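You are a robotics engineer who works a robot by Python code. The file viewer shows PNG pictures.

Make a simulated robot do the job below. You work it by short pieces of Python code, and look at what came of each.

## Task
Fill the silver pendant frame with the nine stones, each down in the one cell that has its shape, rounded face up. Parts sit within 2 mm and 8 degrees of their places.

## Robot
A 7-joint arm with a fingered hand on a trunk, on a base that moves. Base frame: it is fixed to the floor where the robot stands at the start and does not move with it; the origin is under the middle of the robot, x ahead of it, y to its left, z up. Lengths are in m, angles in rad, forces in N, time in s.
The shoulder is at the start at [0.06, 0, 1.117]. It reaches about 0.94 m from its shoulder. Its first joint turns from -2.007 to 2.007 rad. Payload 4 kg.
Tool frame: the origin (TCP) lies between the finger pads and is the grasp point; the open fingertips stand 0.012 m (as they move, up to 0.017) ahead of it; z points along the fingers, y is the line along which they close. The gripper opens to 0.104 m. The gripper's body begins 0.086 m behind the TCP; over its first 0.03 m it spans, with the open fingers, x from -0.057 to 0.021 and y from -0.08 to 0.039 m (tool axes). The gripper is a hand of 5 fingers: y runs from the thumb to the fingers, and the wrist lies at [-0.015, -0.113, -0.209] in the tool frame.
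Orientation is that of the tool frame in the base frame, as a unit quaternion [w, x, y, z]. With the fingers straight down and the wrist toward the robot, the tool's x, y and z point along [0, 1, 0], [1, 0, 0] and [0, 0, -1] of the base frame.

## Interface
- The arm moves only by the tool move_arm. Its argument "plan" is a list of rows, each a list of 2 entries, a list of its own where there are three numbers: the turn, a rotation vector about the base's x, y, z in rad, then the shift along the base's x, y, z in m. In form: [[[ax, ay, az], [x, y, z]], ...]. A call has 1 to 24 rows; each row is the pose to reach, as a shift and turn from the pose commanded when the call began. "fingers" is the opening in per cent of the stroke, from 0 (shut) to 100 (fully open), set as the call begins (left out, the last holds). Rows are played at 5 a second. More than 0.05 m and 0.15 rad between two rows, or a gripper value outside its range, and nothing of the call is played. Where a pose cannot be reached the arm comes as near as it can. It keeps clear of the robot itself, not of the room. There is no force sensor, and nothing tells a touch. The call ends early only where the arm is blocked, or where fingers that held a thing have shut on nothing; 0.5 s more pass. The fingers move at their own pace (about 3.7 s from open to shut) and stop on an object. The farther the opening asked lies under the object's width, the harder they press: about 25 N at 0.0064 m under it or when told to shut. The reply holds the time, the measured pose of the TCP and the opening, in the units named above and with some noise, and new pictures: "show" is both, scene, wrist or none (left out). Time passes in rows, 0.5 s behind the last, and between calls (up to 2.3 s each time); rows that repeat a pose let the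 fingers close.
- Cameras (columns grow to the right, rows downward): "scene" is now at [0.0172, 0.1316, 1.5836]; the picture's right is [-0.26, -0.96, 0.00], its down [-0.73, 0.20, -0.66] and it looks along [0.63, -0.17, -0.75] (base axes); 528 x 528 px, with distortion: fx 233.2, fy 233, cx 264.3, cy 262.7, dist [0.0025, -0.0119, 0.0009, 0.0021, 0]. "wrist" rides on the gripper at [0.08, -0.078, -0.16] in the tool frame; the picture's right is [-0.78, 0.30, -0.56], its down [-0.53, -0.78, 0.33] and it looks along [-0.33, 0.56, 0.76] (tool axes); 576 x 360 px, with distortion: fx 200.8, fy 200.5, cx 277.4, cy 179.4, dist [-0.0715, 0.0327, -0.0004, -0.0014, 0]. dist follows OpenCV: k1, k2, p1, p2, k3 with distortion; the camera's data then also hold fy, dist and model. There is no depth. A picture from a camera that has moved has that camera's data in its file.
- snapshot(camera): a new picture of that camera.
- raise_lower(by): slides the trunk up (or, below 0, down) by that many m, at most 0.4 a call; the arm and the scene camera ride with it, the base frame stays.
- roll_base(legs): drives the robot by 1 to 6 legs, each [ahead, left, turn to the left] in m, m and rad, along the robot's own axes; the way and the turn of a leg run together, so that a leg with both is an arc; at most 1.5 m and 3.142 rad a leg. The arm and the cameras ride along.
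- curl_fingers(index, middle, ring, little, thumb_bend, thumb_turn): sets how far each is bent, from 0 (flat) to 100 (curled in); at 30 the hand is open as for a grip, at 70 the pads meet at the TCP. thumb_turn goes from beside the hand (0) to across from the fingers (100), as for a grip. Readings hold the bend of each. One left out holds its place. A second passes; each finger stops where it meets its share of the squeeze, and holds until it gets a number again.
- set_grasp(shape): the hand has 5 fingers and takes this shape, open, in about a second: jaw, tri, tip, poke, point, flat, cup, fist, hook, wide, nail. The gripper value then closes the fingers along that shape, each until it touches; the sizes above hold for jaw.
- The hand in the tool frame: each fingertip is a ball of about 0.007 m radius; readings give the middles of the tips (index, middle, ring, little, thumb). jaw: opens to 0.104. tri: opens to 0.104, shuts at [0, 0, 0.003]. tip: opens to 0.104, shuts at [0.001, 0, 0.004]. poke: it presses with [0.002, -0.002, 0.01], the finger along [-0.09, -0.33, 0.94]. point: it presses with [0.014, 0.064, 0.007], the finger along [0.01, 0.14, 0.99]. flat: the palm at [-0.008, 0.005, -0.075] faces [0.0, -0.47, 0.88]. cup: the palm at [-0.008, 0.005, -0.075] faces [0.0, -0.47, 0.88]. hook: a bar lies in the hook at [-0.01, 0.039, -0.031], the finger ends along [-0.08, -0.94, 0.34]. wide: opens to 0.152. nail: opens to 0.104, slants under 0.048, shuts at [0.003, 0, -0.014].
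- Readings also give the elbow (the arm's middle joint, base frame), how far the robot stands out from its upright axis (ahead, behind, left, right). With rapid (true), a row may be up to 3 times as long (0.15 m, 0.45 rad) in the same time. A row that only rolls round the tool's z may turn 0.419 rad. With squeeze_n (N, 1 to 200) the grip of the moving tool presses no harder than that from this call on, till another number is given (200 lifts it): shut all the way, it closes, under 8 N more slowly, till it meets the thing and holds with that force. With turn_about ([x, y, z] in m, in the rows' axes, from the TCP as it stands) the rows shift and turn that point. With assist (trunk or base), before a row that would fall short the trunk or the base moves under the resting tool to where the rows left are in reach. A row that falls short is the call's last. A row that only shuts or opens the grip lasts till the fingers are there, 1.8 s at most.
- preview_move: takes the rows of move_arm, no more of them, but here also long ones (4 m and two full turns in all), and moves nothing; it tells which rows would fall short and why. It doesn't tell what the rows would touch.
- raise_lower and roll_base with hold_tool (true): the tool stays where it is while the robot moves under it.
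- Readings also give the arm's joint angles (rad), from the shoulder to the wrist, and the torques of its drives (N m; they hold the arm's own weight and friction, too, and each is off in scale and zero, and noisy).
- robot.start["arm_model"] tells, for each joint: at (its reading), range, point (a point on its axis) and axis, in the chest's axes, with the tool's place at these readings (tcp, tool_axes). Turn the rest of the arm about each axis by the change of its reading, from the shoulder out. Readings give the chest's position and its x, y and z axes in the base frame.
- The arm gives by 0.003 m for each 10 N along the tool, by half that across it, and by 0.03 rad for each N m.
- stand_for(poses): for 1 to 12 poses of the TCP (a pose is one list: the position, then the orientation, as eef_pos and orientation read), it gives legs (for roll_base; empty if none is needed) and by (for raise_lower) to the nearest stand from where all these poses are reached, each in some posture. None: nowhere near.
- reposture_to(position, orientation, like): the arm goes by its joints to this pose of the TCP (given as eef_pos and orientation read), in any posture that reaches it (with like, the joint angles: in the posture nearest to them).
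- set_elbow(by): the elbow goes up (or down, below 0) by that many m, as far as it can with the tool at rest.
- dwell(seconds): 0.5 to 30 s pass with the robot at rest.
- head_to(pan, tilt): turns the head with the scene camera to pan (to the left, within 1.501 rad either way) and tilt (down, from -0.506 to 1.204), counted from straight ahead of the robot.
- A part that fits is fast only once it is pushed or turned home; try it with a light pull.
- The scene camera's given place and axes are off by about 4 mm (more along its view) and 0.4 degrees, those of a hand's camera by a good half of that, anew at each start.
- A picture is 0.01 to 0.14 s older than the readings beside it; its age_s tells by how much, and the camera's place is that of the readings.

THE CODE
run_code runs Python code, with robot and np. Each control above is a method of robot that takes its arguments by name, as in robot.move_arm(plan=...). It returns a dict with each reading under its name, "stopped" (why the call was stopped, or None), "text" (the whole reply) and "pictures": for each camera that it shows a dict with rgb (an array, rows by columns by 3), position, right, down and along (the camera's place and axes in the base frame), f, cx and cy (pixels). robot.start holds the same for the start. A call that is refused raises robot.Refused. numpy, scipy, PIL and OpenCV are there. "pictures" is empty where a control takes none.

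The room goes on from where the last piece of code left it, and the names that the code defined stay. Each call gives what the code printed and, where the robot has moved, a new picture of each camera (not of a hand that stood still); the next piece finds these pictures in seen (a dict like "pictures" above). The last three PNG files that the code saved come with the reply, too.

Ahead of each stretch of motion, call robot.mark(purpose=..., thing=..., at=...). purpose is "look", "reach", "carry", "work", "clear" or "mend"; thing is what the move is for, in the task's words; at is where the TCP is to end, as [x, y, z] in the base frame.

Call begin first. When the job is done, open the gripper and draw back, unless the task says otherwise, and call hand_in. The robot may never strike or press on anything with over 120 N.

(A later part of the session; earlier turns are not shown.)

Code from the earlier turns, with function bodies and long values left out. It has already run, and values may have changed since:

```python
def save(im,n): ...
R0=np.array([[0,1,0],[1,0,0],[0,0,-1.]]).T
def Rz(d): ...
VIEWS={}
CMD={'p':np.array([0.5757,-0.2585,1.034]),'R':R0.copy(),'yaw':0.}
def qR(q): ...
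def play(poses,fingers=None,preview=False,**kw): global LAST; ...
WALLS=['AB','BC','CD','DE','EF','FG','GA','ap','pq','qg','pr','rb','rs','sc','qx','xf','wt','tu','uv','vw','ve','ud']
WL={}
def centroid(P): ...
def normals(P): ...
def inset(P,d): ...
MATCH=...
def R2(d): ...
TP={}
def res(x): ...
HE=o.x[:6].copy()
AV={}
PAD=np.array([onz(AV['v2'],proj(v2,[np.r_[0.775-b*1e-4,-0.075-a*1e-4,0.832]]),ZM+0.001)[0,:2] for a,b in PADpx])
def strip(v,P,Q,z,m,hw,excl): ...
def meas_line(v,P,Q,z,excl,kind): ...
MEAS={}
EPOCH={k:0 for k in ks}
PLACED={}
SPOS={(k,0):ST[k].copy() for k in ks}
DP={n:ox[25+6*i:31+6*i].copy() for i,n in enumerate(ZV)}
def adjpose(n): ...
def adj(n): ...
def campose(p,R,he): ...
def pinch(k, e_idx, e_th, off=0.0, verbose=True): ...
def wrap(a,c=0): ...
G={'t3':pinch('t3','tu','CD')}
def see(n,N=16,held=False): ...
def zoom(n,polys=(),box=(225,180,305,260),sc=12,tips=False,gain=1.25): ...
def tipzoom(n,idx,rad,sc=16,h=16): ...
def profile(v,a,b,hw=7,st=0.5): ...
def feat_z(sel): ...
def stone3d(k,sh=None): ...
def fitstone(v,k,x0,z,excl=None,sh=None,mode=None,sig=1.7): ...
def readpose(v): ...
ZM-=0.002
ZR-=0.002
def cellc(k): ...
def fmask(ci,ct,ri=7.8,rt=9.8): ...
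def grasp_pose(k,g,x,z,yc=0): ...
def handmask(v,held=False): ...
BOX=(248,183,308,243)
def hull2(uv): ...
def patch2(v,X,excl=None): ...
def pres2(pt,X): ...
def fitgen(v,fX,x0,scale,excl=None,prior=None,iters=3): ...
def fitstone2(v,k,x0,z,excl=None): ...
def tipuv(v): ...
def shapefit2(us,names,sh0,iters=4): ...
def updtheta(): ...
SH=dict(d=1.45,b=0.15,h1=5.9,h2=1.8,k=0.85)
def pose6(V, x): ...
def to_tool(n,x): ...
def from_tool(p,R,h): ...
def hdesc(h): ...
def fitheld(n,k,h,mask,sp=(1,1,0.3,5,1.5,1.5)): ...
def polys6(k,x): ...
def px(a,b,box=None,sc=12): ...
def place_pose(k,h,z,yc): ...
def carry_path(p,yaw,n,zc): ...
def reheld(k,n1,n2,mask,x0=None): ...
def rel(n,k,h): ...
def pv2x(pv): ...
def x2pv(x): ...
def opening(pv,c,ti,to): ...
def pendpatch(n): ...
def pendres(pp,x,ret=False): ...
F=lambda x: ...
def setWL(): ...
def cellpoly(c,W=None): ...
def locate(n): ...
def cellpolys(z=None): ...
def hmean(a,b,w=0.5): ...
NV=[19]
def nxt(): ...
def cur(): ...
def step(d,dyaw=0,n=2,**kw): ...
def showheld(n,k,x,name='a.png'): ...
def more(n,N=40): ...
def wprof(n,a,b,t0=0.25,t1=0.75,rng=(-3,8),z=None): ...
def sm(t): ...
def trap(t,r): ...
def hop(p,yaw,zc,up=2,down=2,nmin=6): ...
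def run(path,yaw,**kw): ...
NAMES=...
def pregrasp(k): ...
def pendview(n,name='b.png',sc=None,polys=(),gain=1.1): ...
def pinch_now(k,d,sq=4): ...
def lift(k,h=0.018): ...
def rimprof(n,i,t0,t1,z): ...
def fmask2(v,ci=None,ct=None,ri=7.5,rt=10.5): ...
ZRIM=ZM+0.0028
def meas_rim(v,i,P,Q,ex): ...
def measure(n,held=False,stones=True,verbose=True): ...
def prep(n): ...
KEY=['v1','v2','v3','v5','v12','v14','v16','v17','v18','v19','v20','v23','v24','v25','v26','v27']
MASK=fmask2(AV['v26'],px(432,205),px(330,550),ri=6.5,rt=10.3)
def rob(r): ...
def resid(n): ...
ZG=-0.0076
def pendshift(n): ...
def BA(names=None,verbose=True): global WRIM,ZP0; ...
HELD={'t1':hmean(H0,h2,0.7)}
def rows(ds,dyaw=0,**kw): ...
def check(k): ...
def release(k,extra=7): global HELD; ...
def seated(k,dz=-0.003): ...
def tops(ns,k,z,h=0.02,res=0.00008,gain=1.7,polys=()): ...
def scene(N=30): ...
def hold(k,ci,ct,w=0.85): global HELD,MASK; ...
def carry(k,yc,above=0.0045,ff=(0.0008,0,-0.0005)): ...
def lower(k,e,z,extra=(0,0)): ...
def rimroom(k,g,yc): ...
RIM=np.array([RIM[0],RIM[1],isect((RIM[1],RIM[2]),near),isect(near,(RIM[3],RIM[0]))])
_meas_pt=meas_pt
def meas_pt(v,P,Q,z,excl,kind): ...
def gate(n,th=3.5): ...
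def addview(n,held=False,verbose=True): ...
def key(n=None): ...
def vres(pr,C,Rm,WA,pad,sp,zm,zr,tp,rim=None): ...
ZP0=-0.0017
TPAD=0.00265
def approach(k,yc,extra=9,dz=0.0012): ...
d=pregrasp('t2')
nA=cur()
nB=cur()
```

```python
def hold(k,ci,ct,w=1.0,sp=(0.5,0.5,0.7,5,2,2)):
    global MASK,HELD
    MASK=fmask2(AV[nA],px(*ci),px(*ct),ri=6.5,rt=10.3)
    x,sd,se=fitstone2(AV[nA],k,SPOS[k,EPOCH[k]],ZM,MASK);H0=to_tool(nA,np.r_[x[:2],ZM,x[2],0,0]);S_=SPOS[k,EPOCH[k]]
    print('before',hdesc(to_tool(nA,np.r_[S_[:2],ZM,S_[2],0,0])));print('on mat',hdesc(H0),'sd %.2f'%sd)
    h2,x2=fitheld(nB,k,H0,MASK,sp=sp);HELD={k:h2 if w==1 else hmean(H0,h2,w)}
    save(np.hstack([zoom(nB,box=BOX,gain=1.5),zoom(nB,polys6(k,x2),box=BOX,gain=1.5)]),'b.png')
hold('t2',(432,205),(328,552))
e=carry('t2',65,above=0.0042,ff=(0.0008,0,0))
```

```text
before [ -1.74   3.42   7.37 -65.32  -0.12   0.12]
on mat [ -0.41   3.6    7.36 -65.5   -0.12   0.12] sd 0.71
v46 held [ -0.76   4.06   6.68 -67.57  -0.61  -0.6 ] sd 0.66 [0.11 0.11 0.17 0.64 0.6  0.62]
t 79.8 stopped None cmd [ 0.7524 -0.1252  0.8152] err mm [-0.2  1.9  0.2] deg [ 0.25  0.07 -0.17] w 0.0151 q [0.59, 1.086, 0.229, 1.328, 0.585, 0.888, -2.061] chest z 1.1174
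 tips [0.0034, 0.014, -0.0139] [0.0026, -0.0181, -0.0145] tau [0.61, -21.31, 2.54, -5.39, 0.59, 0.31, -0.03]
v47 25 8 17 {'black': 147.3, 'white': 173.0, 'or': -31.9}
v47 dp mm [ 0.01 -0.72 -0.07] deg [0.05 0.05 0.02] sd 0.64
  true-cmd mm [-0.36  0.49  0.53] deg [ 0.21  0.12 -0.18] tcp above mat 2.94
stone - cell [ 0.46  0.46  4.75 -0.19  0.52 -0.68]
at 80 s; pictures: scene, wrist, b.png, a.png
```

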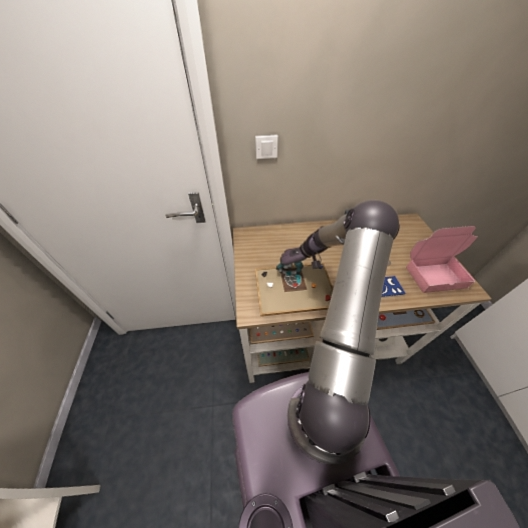

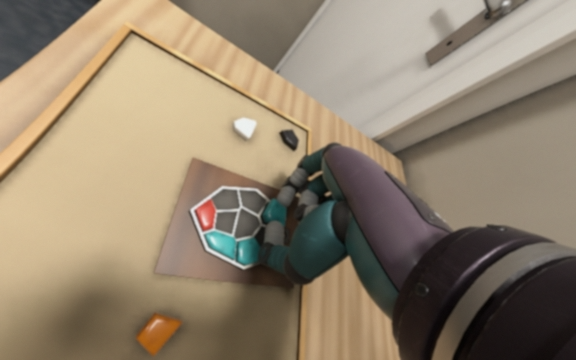

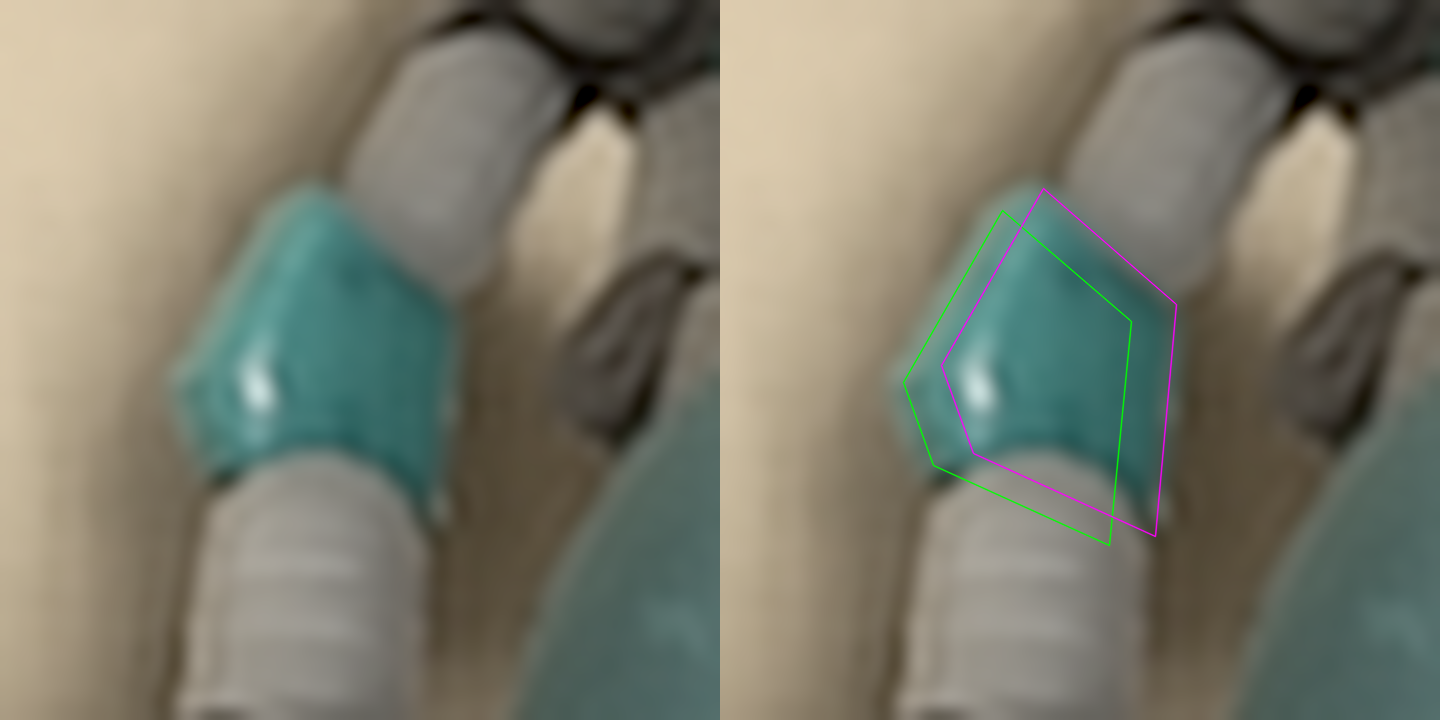

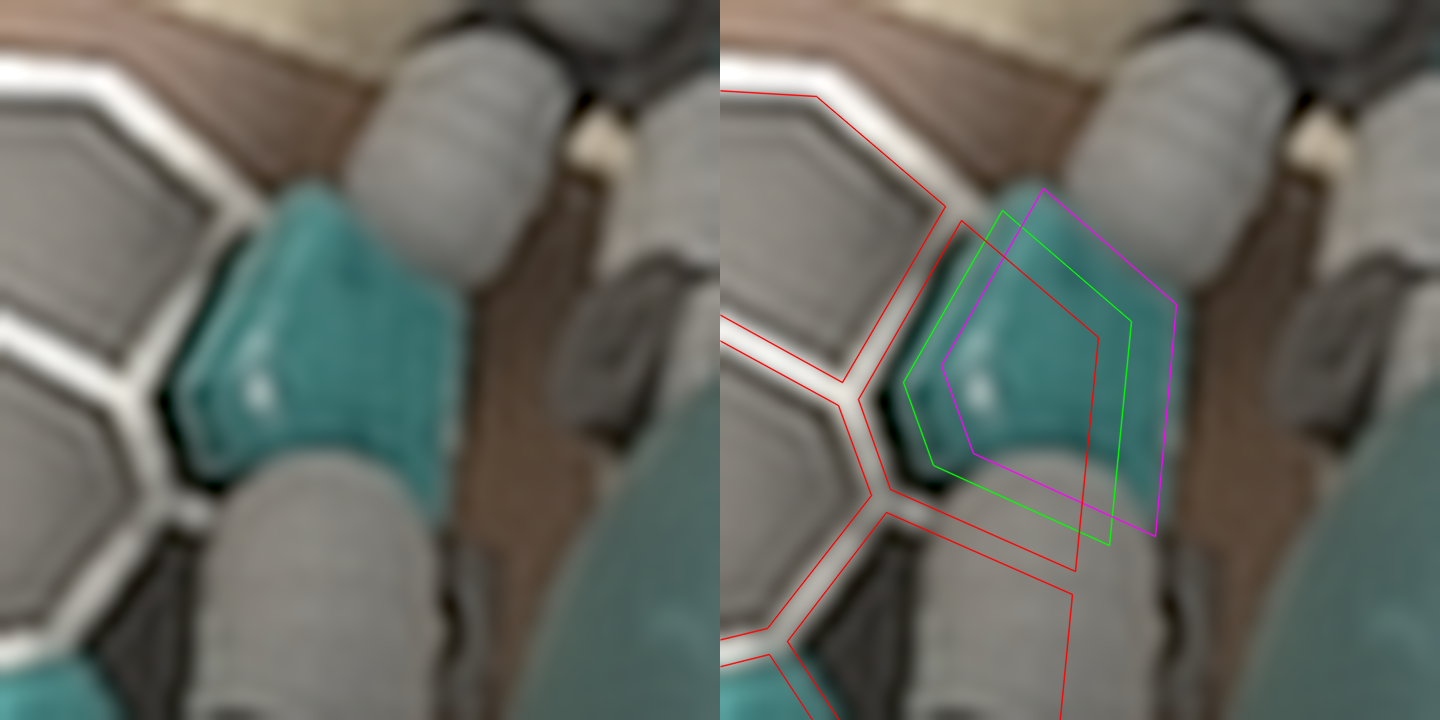

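```python
key();hold('t2',(432,205),(328,552));x,e=rel(cur(),'t2',HELD['t2'])
d=np.array([-e[0]*0.6,-e[1]*0.6,2.8-e[2]])
rows([d*0.5,d,d]);e=check('t2')
wprof(cur(),'p','q',0.2,0.8,(-2,7));wprof(cur(),'q','p',0.2,0.8,(-2,7))
```

```text
HE [-0.14  1.66  0.  ] [ 0.01 -0.13  0.09] ZM 0.8128 ridge +4.88 pad 2.37 rim +2.12 w -1.56 rms 0.52
HE [-0.14  1.66  0.  ] [ 0.01 -0.13  0.09] ZM 0.8128 ridge +4.88 pad 2.39 rim +2.13 w -1.58 rms 0.52
v47 [ 0.  -0.   0.6  0.5  0.5  0.6  0.5  0.4  0.4 -1.4  0.3  1.7  1.5 -0.1  0.2  0.4 -0.3 -0.4 -0.6 -0.8 -0.4 -0.7  1.3  0.6  0.4 -1.  -0.8 -0.7 -0.9 -0.8 -0.8  0.3 -0.1 -0.5  0.5 -0.4 -2.  -0.  -0.2
 -0.4 -0.3 -0.2 -0.   0.  -0.  -0.1 -0.1 -0.2  0.  -0.   0.1 -0.   0. ] h 2.94
before [ -1.78   3.44   7.37 -65.32  -0.12   0.12]
on mat [ -0.41   3.61   7.37 -65.51  -0.12   0.12] sd 0.71
v46 held [ -0.76   4.07   6.68 -67.6   -0.61  -0.6 ] sd 0.66 [0.11 0.11 0.17 0.64 0.6  0.62]
stone - cell [ 0.49  0.49  4.75 -0.22  0.52 -0.69]
t 80.5 stopped None cmd [ 0.7521 -0.1254  0.8132] err mm [ 0.3  1.2 -0.8] deg [ 0.25  0.07 -0.17] w 0.0151 q [0.592, 1.093, 0.23, 1.326, 0.585, 0.883, -2.063] chest z 1.1174
 tips [0.0034, 0.014, -0.0139] [0.0026, -0.0181, -0.0145] tau [0.35, -21.24, 2.47, -5.1, 0.63, 0.32, -0.06]
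v48 22 7 16 {'black': 147.1, 'white': 173.3, 'or': -32.0}
v48 dp mm [ 0.13 -0.37  0.32] deg [ 0.05  0.03 -0.01] sd 0.54
  true-cmd mm [-0.09  0.6  -0.63] deg [ 0.22  0.12 -0.23] tcp above mat -0.18
stone - cell [ 0.47  0.21  1.63 -0.26  0.53 -0.68]
pq -2.0:59(-2) -1.5:89(-2) -1.0:124(-2) -0.5:150(-1) 0.0:156(-1) 0.5:137(0) 1.0:101(0) 1.5:61(3) 2.0:32(8) 2.5:22(13) 3.0:29(19) 3.5:40(23) 4.0:48(28) 4.5:50(31) 5.0:50(34) 5.5:51(37) 6.0:55(40) 6.5:59(40) 7.0:65(40)
qp -2.0:32(8) -1.5:61(3) -1.0:101(0) -0.5:137(0) 0.0:156(-1) 0.5:150(-1) 1.0:124(-2) 1.5:89(-2) 2.0:59(-2) 2.5:45(-3) 3.0:49(-3) 3.5:61(-3) 4.0:69(-3) 4.5:69(-2) 5.0:66(-2) 5.5:65(-3) 6.0:67(-3) 6.5:70(-3) 7.0:73(-3)
at 81 s; pictures: scene, wrist, b.png, a.png
```

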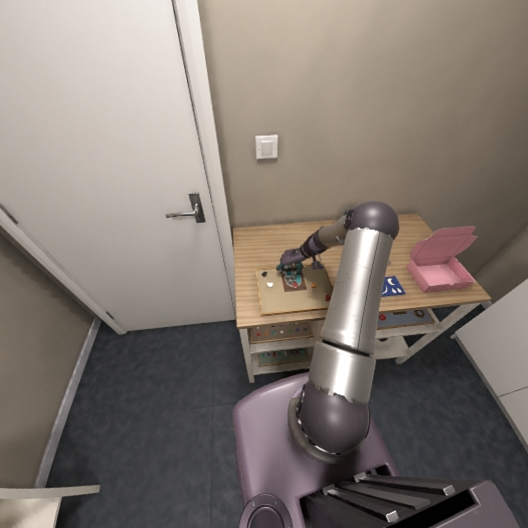

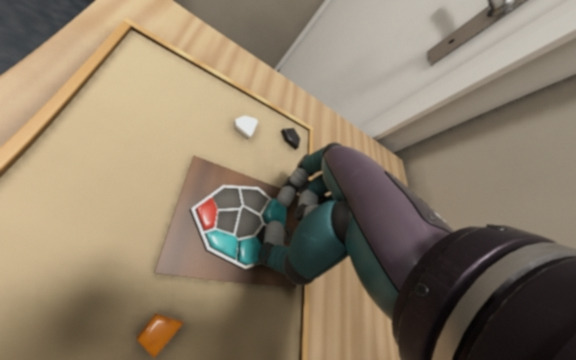

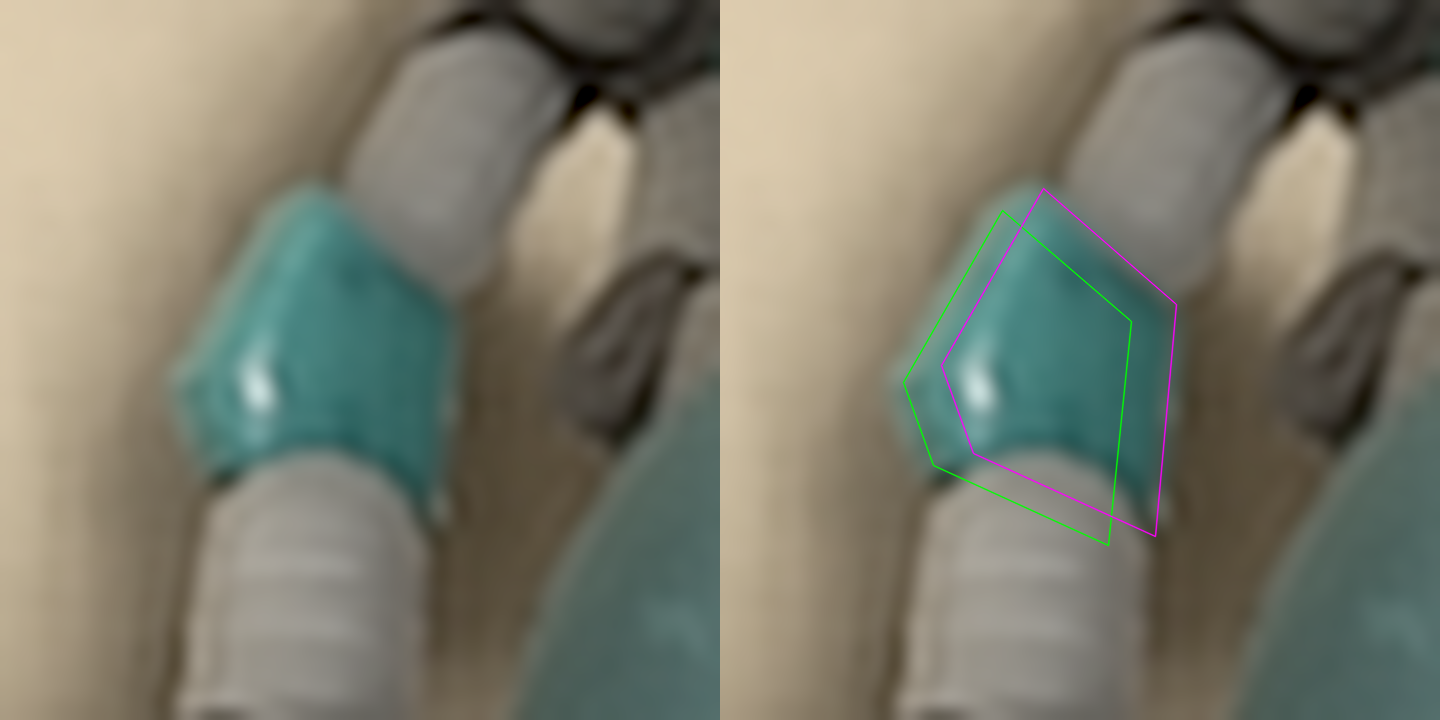

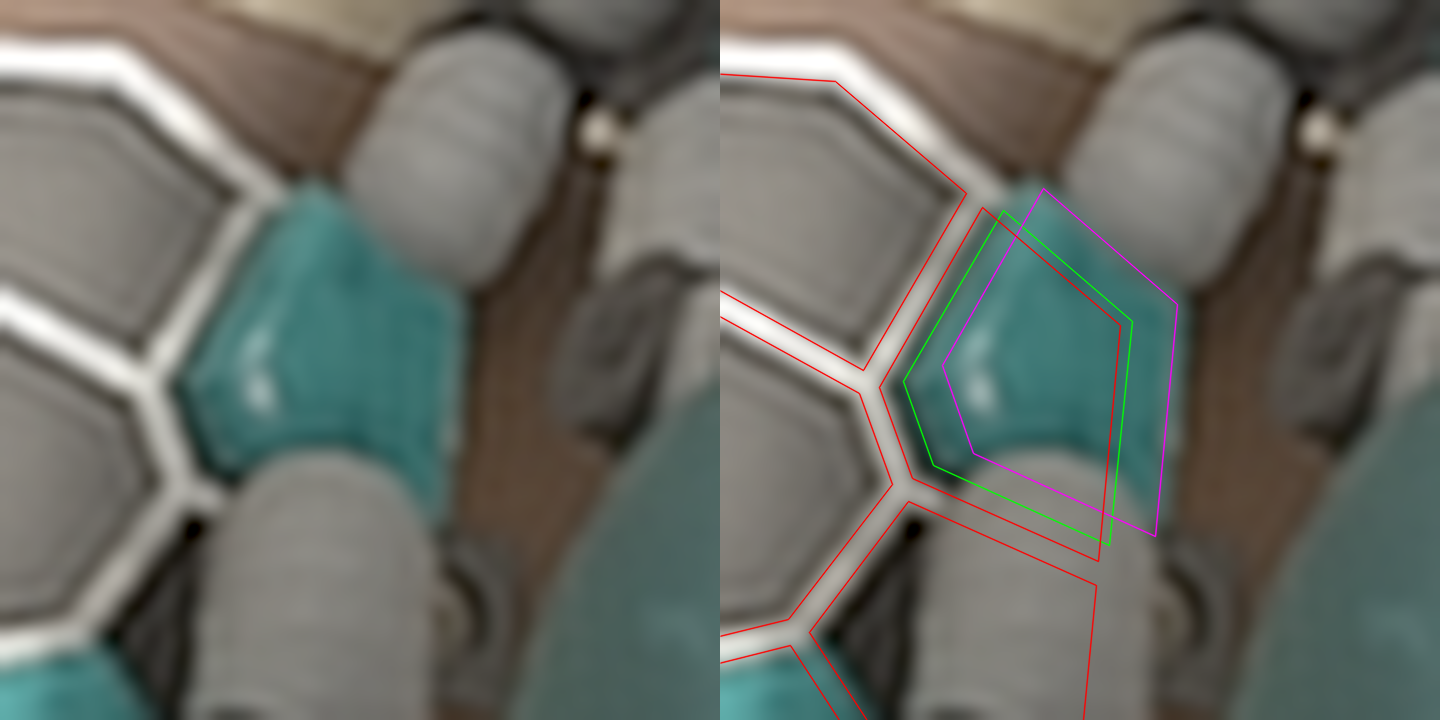

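```python
d=np.array([-0.6,-0.2,0.2])
rows([d,d]);e=check('t2')
wprof(cur(),'p','q',0.2,0.8,(-2,7));wprof(cur(),'q','g',0.2,0.7,(-2,7))
```

```text
t 81.1 stopped None cmd [ 0.7515 -0.1256  0.8134] err mm [-1.1  1.7 -0.6] deg [ 0.25  0.07 -0.17] w 0.0151 q [0.593, 1.091, 0.23, 1.33, 0.585, 0.881, -2.065] chest z 1.1174
 tips [0.0034, 0.014, -0.0139] [0.0026, -0.0181, -0.0145] tau [0.6, -22.13, 2.51, -4.73, 0.68, 0.34, -0.03]
v49 22 9 16 {'black': 147.1, 'white': 172.8, 'or': -31.9}
v49 dp mm [ 0.92 -0.51 -0.05] deg [0.05 0.03 0.01] sd 0.63
  true-cmd mm [-0.36  1.   -0.77] deg [ 0.2   0.11 -0.21] tcp above mat -0.12
stone - cell [-0.4   0.41  1.69 -0.24  0.51 -0.69]
pq -2.0:59(-3) -1.5:84(-3) -1.0:114(-2) -0.5:137(-2) 0.0:142(-1) 0.5:125(0) 1.0:93(2) 1.5:57(5) 2.0:31(10) 2.5:22(16) 3.0:29(21) 3.5:42(26) 4.0:51(31) 4.5:55(35) 5.0:54(37) 5.5:54(39) 6.0:56(39) 6.5:63(39) 7.0:74(37)
qg -2.0:58(-3) -1.5:77(-2) -1.0:107(-1) -0.5:133(0) 0.0:141(2) 0.5:128(7) 1.0:101(13) 1.5:74(20) 2.0:59(28) 2.5:57(36) 3.0:64(42) 3.5:74(45) 4.0:83(46) 4.5:89(46) 5.0:91(44) 5.5:90(43) 6.0:88(43) 6.5:86(42) 7.0:85(42)
at 81 s; pictures: scene, wrist, a.png
```

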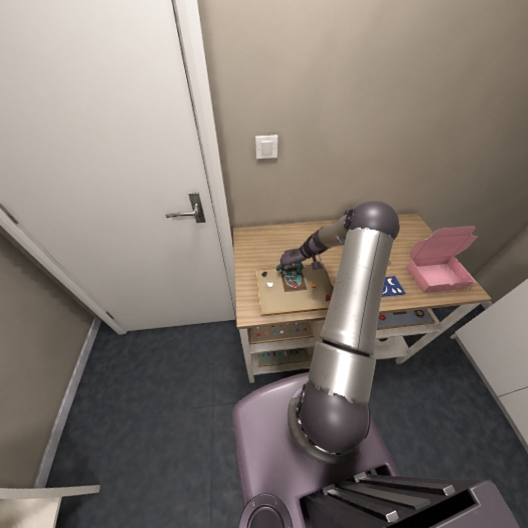

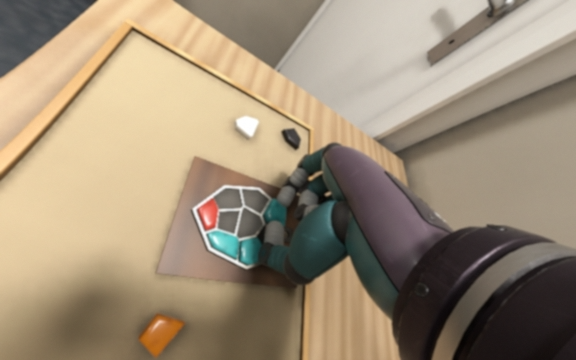

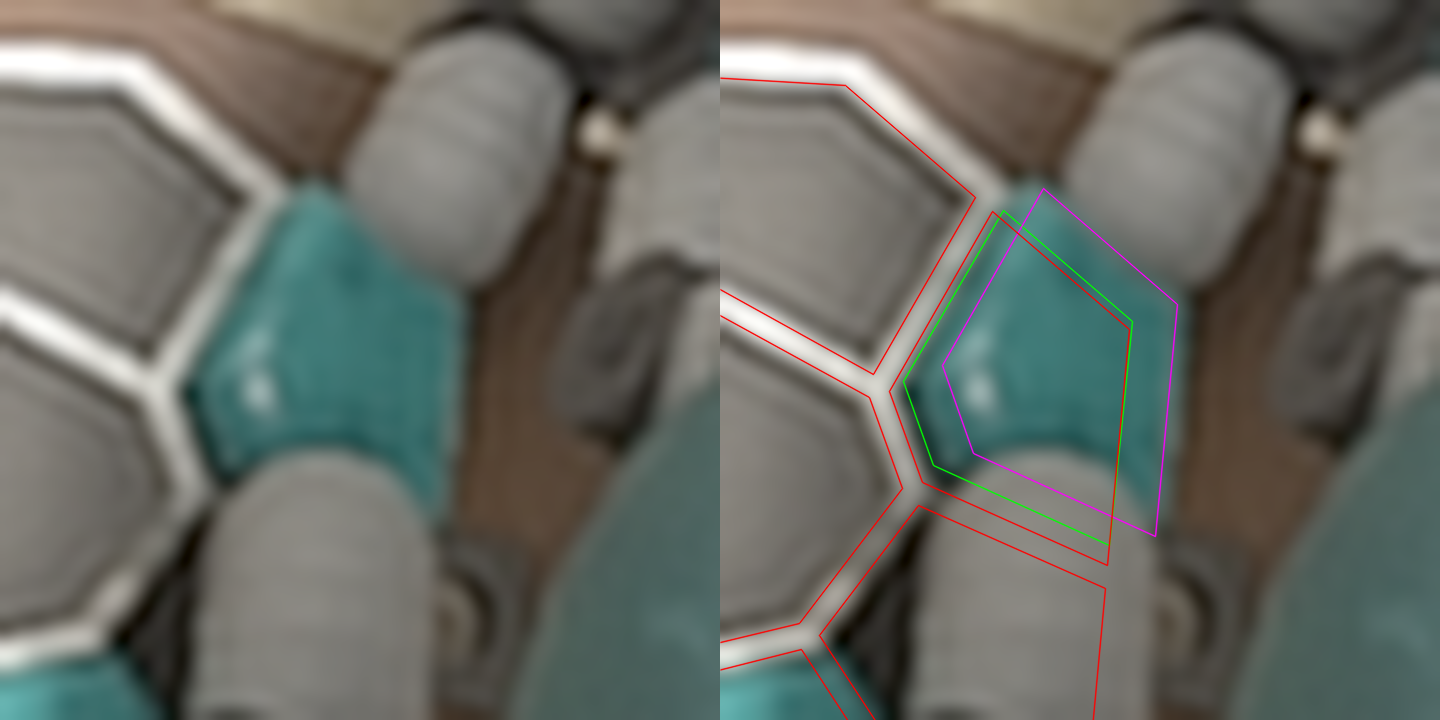

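```python
def margin(k,e):
    P=cellpoly(MATCH[k][0]);c=centroid(P);S=inset(P,SH['d']*1e-3);X=c+(S-c)@R2(e[3]).T+e[:2]*1e-3;n=normals(S)
    return float(((X[None]-S[:,None])*n[:,None]).sum(2).max()*1e3)
d=np.array([0.1,-0.5,0.])
rows([d,d]);e=check('t2');print('worst side',margin('t2',e))
def after(k):save(np.vstack([tops([f'v{NV[0]-1}',cur()],k,ZR+0.002),tops([f'v{NV[0]-1}',cur()],k,ZR+0.002,polys=cellpolys())]),'b.png')
if margin('t2',e)<0.4:release('t2',extra=6);after('t2')
```

```text
t 81.6 stopped None cmd [ 0.7516 -0.1261  0.8134] err mm [-0.9  1.3 -0.1] deg [ 0.25  0.07 -0.17] w 0.0151 q [0.595, 1.091, 0.23, 1.33, 0.585, 0.883, -2.066] chest z 1.1174
 tips [0.0034, 0.014, -0.0139] [0.0026, -0.0181, -0.0145] tau [0.68, -21.95, 2.09, -5.16, 0.59, 0.5, -0.03]
v50 21 8 15 {'black': 147.5, 'white': 173.0, 'or': -31.9}
v50 dp mm [ 0.37 -0.27 -0.24] deg [0.03 0.03 0.  ] sd 0.57
  true-cmd mm [-0.95  0.76 -0.5 ] deg [ 0.22  0.09 -0.21] tcp above mat 0.15
stone - cell [-0.9  -0.33  1.96 -0.24  0.54 -0.71]
worst side 0.9721660370577446
at 82 s; pictures: scene, wrist, a.png
```

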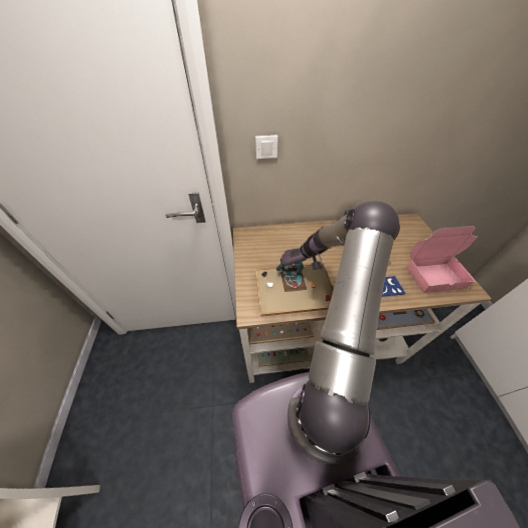

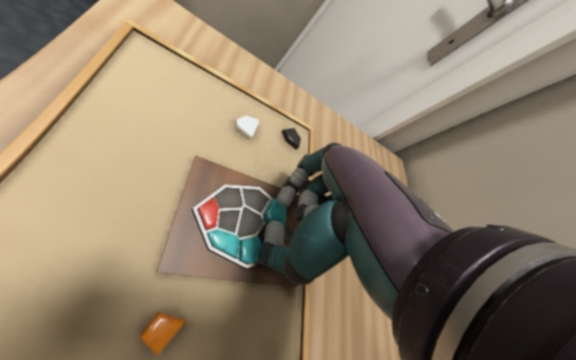

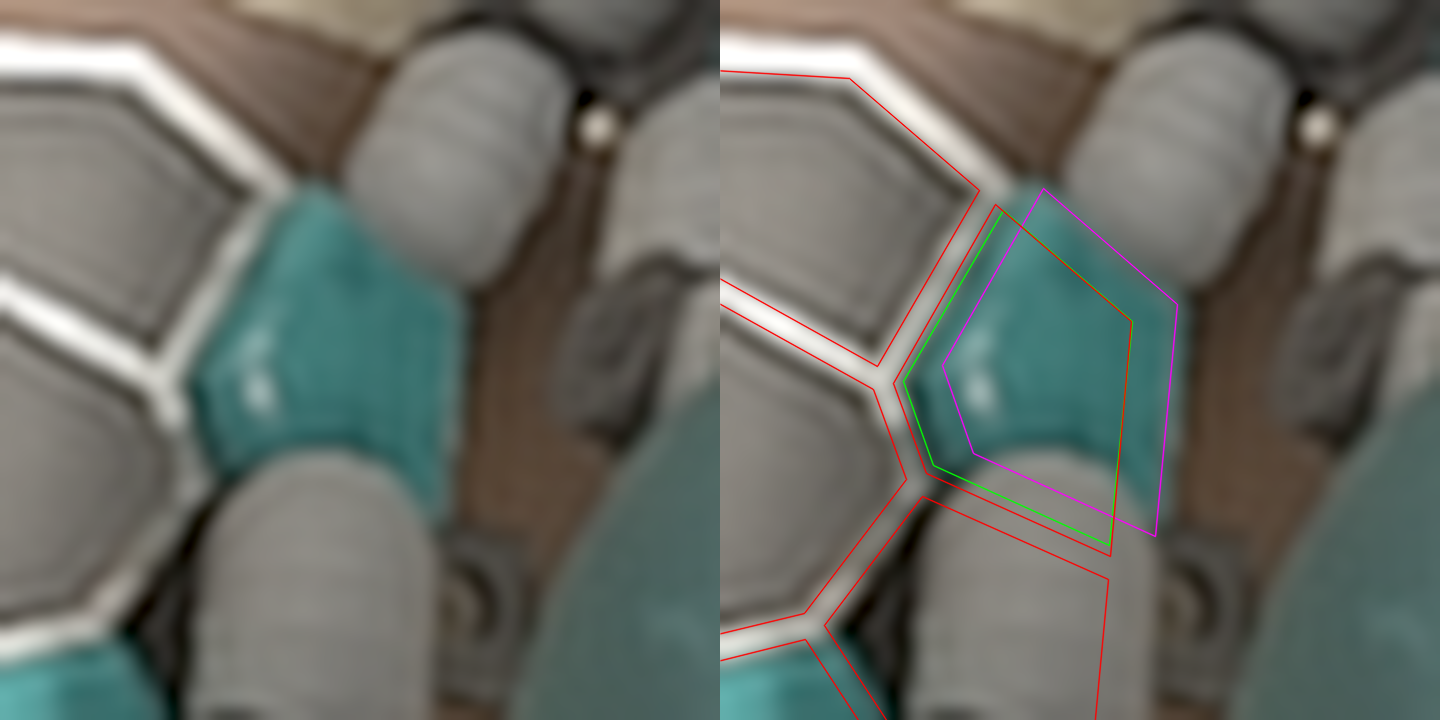

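```python
d=np.array([0.75,0.2,-0.2])
rows([d,d,d]);e=check('t2');print('worst side',margin('t2',e))
if margin('t2',e)<0.45:release('t2',extra=6);after('t2')
```

```text
t 82.3 stopped None cmd [ 0.7523 -0.1259  0.8132] err mm [-1.1  1.1 -0.3] deg [ 0.25  0.07 -0.17] w 0.0151 q [0.592, 1.093, 0.23, 1.326, 0.585, 0.883, -2.065] chest z 1.1174
 tips [0.0034, 0.014, -0.0139] [0.0026, -0.0181, -0.0145] tau [-0.01, -21.52, 2.42, -4.86, 0.64, 0.32, -0.01]
v51 22 7 16 {'black': 147.3, 'white': 173.1, 'or': -31.9}
v51 dp mm [ 0.38 -0.03 -0.34] deg [ 0.03  0.01 -0.  ] sd 0.56
  true-cmd mm [-0.56  0.82 -0.86] deg [ 0.19  0.1  -0.22] tcp above mat -0.41
stone - cell [ 0.25 -0.06  1.4  -0.25  0.5  -0.69]
worst side 0.2874876190192492
t 83.6 stopped None cmd [ 0.7523 -0.1259  0.8132] err mm [ 0.6  1.9 -0.1] deg [ 0.13  0.09 -0.17] w 0.027 q [0.59, 1.091, 0.23, 1.326, 0.583, 0.883, -2.061] chest z 1.1174
[0.0023, 0.0199, -0.0136] [0.0017, -0.0216, -0.0146] [0.69, -21.1, 1.05, -4.71, 0.23, 0.29, 0.01]
v52 22 8 17 {'black': 147.1, 'white': 173.0, 'or': -32.0}
v52 dp mm [-0.2  -0.25 -0.43] deg [-0.07  0.03  0.04] sd 0.50
  true-cmd mm [-0.29  1.72 -0.37] deg [ 0.03  0.18 -0.18] tcp above mat 0.08
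at 84 s; pictures: scene, wrist, a.png, b.png
```

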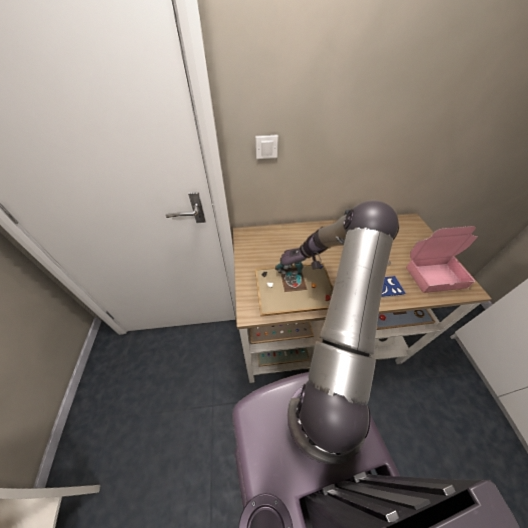

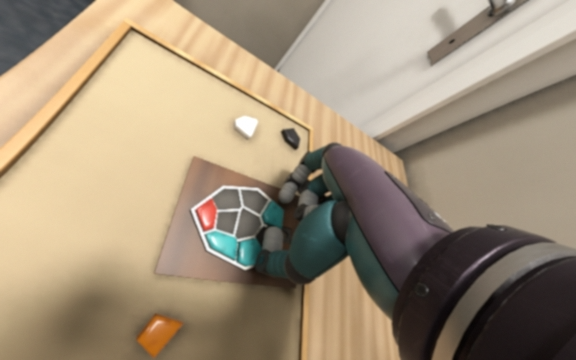

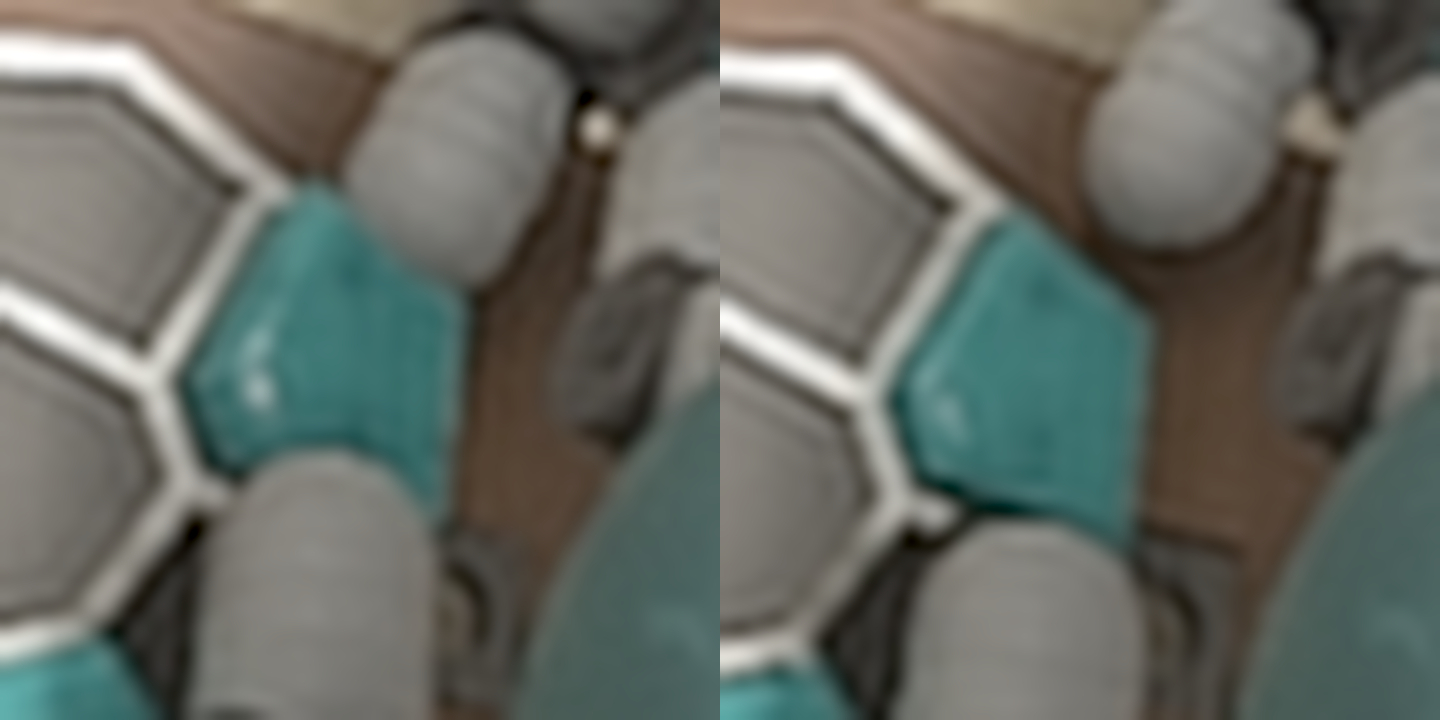

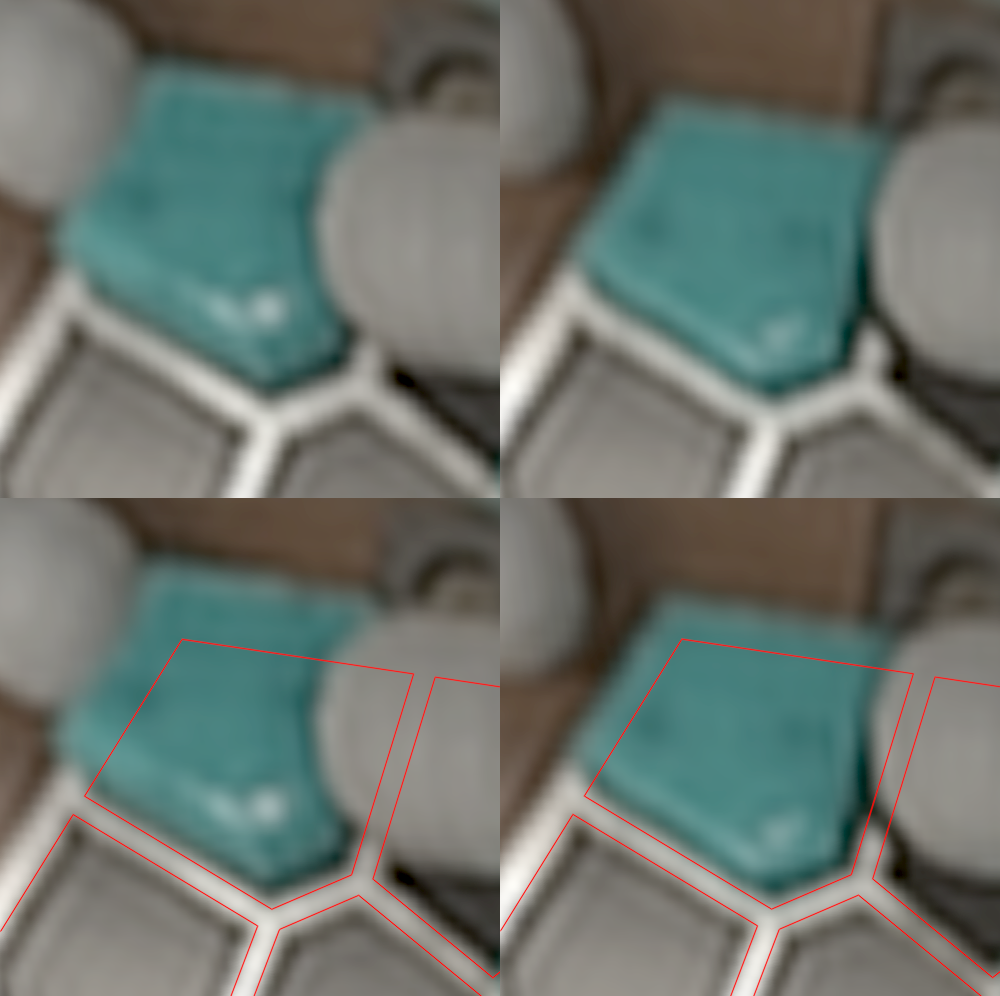

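```python
G['r2']=pinch('r2','pr','AB',off=-0.0005)
x=SPOS['r2',0];p1,y1=grasp_pose('r2',G['r2'],x,ZM+0.012,0);p2,y2=grasp_pose('r2',G['r2'],np.r_[cellc('r2'),0],ZM,150);print(y1,y2)
print(play([(CMD['p']+[0,0,0.012],CMD['R']),(p1,Rz(y1)@R0)]+[(p1+(p2-p1)*a,Rz(y1+(y2-y1)*a)@R0) for a in(.25,.5,.75,1)],preview=True)['text'])
d=approach('r2',0,extra=9)
pendview(cur(),'b.png',polys=sum([seated(k,-0.002) for k in PLACED],[]))
```

```text
r2 width 20.4 overlap -9.0..2.5 t -2.5 wedge -31 axis 156.0
-1.880906574221342 156.02485488481554
every row is in reach
fingertips at the last pose, as now bent (base frame): [[0.726, -0.133, 0.827], [0.751, -0.133, 0.866], [0.759, -0.118, 0.874], [0.765, -0.108, 0.879], [0.763, -0.149, 0.828]]
t 87.9 stopped None cmd [ 0.6041 -0.238   0.8064] err mm [ 1.4  1.4 -0.3] deg [0.   0.16 0.1 ] w 0.0306 q [1.573, 1.222, 0.967, 2.019, 1.025, -0.337, -2.253] chest z 1.1169
 tips [0.0017, 0.0222, -0.014] [0.0019, -0.0238, -0.0144] tau [-0.16, -15.22, 6.65, -0.63, -0.32, 0.46, 0.04]
v53 22 32 15 {'r2': -156.6, 'or': -31.7, 'blue': -163.9}
v53 dp mm [-1.06 -0.58  0.2 ] deg [-0.02 -0.05  0.02] sd 0.61
  true-cmd mm [-0.06  0.89 -0.12] deg [-0.05  0.14  0.02] tcp above mat -6.52
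fit [   0.6008   -0.2314 -156.3804] map [   0.6008   -0.2313 -157.9058] sd 0.99
to go [-0.54 -0.89 -1.08] 0.0
at 88 s; pictures: scene, wrist, a.png, b.png
```

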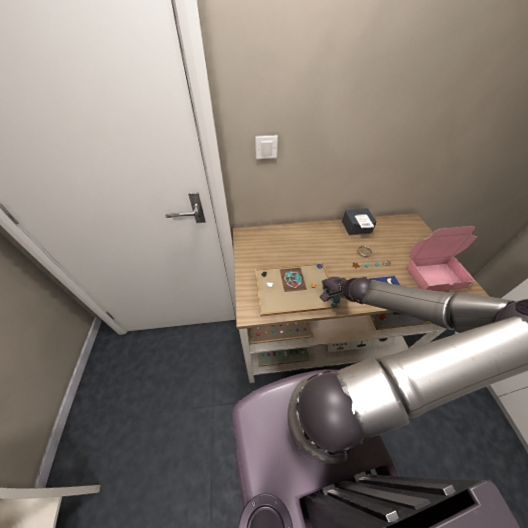

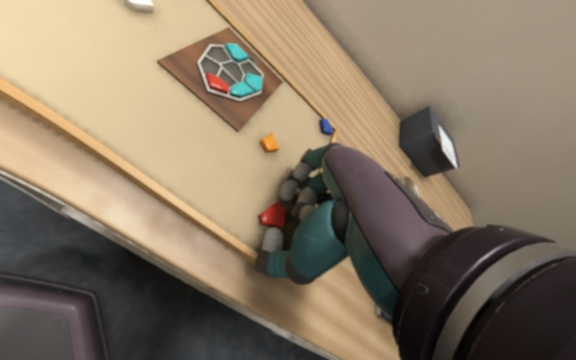

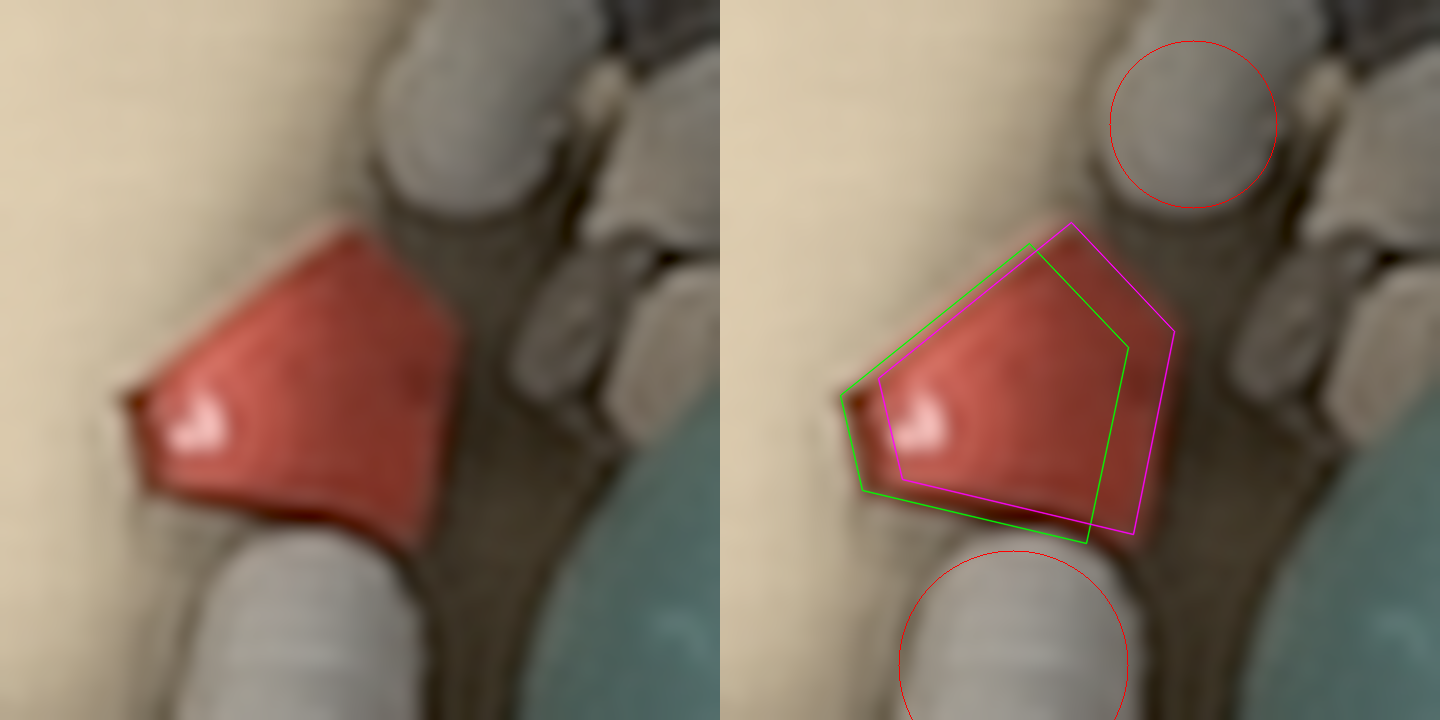

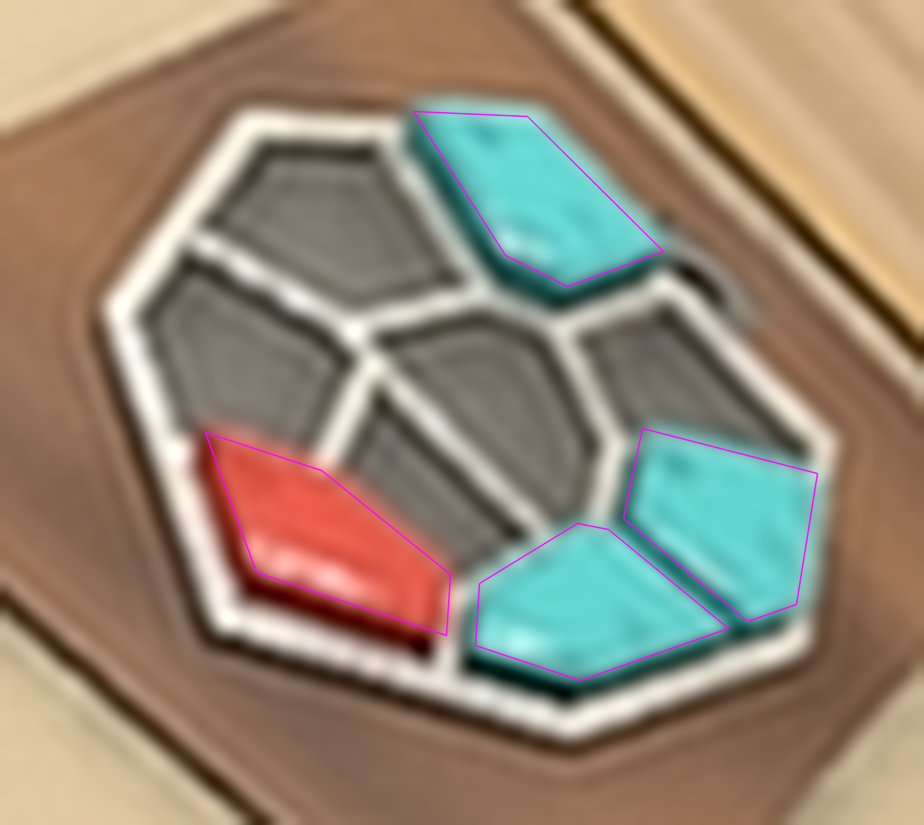

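```python
key();SPOS['r2',0][2]=-157.0;d=pregrasp('r2')
pinch_now('r2',d*[0.7,0.7,1]);nA=cur()
lift('r2');nB=cur()
pendview(cur(),'b.png',polys=sum([seated(k,-0.002) for k in PLACED],[])+cellpolys())
```

```text
HE [-0.24  1.65  0.  ] [ 0.01 -0.13  0.08] ZM 0.8128 ridge +4.84 pad 2.15 rim +2.14 w -1.40 rms 0.52
HE [-0.24  1.65  0.  ] [ 0.01 -0.13  0.08] ZM 0.8128 ridge +4.84 pad 2.15 rim +2.14 w -1.40 rms 0.52
v53 [ 0.4 -0.  -0.4 -0.5 -0.  -0.3 -0.6  0.5 -0.2  0.5  0.4  0.6  0.7  0.4  0.4 -0.5 -0.5 -0.3 -1.5 -1.1 -0.5 -0.  -0.5 -0.3 -0.3 -0.8 -0.2 -0.3 -0.5 -0.5 -0.4 -0.  -0.5 -0.9  0.  -0.5 -0.7 -1.  -0.8
 -0.5 -0.6 -0.9 -0.7 -0.9 -0.8 -0.8  0.2  0.2  0.3  0.4  0.3  0.4  0.5  0.5  0.1 -0.3 -0.7  0.5 -0.2  0.3  0.1  0.4  0.5  0.7  0.7  0.2  0.7  0.1  0.2  0.2  0.1  0.1  0.2  0.3  0.3] h -6.63
fit [   0.6009   -0.2314 -156.3809] map [   0.6008   -0.2313 -157.    ] sd 0.99
to go [-0.5  -0.94 -0.97] 0.9
t 88.6 stopped None cmd [ 0.6037 -0.2386  0.8054] err mm [1.7 1.7 0.3] deg [0.   0.16 0.1 ] w 0.0306 q [1.573, 1.223, 0.965, 2.019, 1.023, -0.337, -2.253] chest z 1.1169
 tips [0.0017, 0.0222, -0.014] [0.0019, -0.0238, -0.0144] tau [0.56, -15.21, 6.22, -0.64, -0.32, 0.61, -0.04]
t 90.1 stopped None cmd [ 0.6037 -0.2386  0.8054] err mm [-0.3  1.9  0.5] deg [0.   0.16 0.1 ] w 0.0156 q [1.573, 1.222, 0.965, 2.019, 1.023, -0.335, -2.253] chest z 1.1169
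 tips [0.0028, 0.0136, -0.0123] [0.0038, -0.0166, -0.0161] tau [-0.15, -15.72, 5.98, -0.47, -0.11, 0.61, -0.03]
v54 22 32 15 {'or': -31.8, 'blue': -164.8}
v54 dp mm [ 0.   -0.4   0.04] deg [-0.04 -0.02  0.02] sd 0.51
  true-cmd mm [-0.28  1.02  0.41] deg [-0.02  0.15  0.04] tcp above mat -7.05
t 91.4 stopped None cmd [ 0.6037 -0.2386  0.8234] err mm [-1.3  0.6 -0.3] deg [-0.16  0.16  0.1 ] w 0.0149 q [1.578, 1.164, 0.979, 2.033, 1.112, -0.318, -2.299] chest z 1.1174
 tips [0.0028, 0.0136, -0.0123] [0.0038, -0.0166, -0.0161] tau [-0.29, -15.78, 6.09, -0.79, -0.1, 0.64, 0.04]
v55 22 32 16 {'or': -31.9, 'blue': -163.2}
v55 dp mm [ 0.11 -0.16  0.35] deg [ 0.01  0.03 -0.  ] sd 0.39
  true-cmd mm [-0.52  0.46 -0.11] deg [-0.08  0.14  0.03] tcp above mat 10.43
at 91 s; pictures: scene, wrist, a.png, b.png
```

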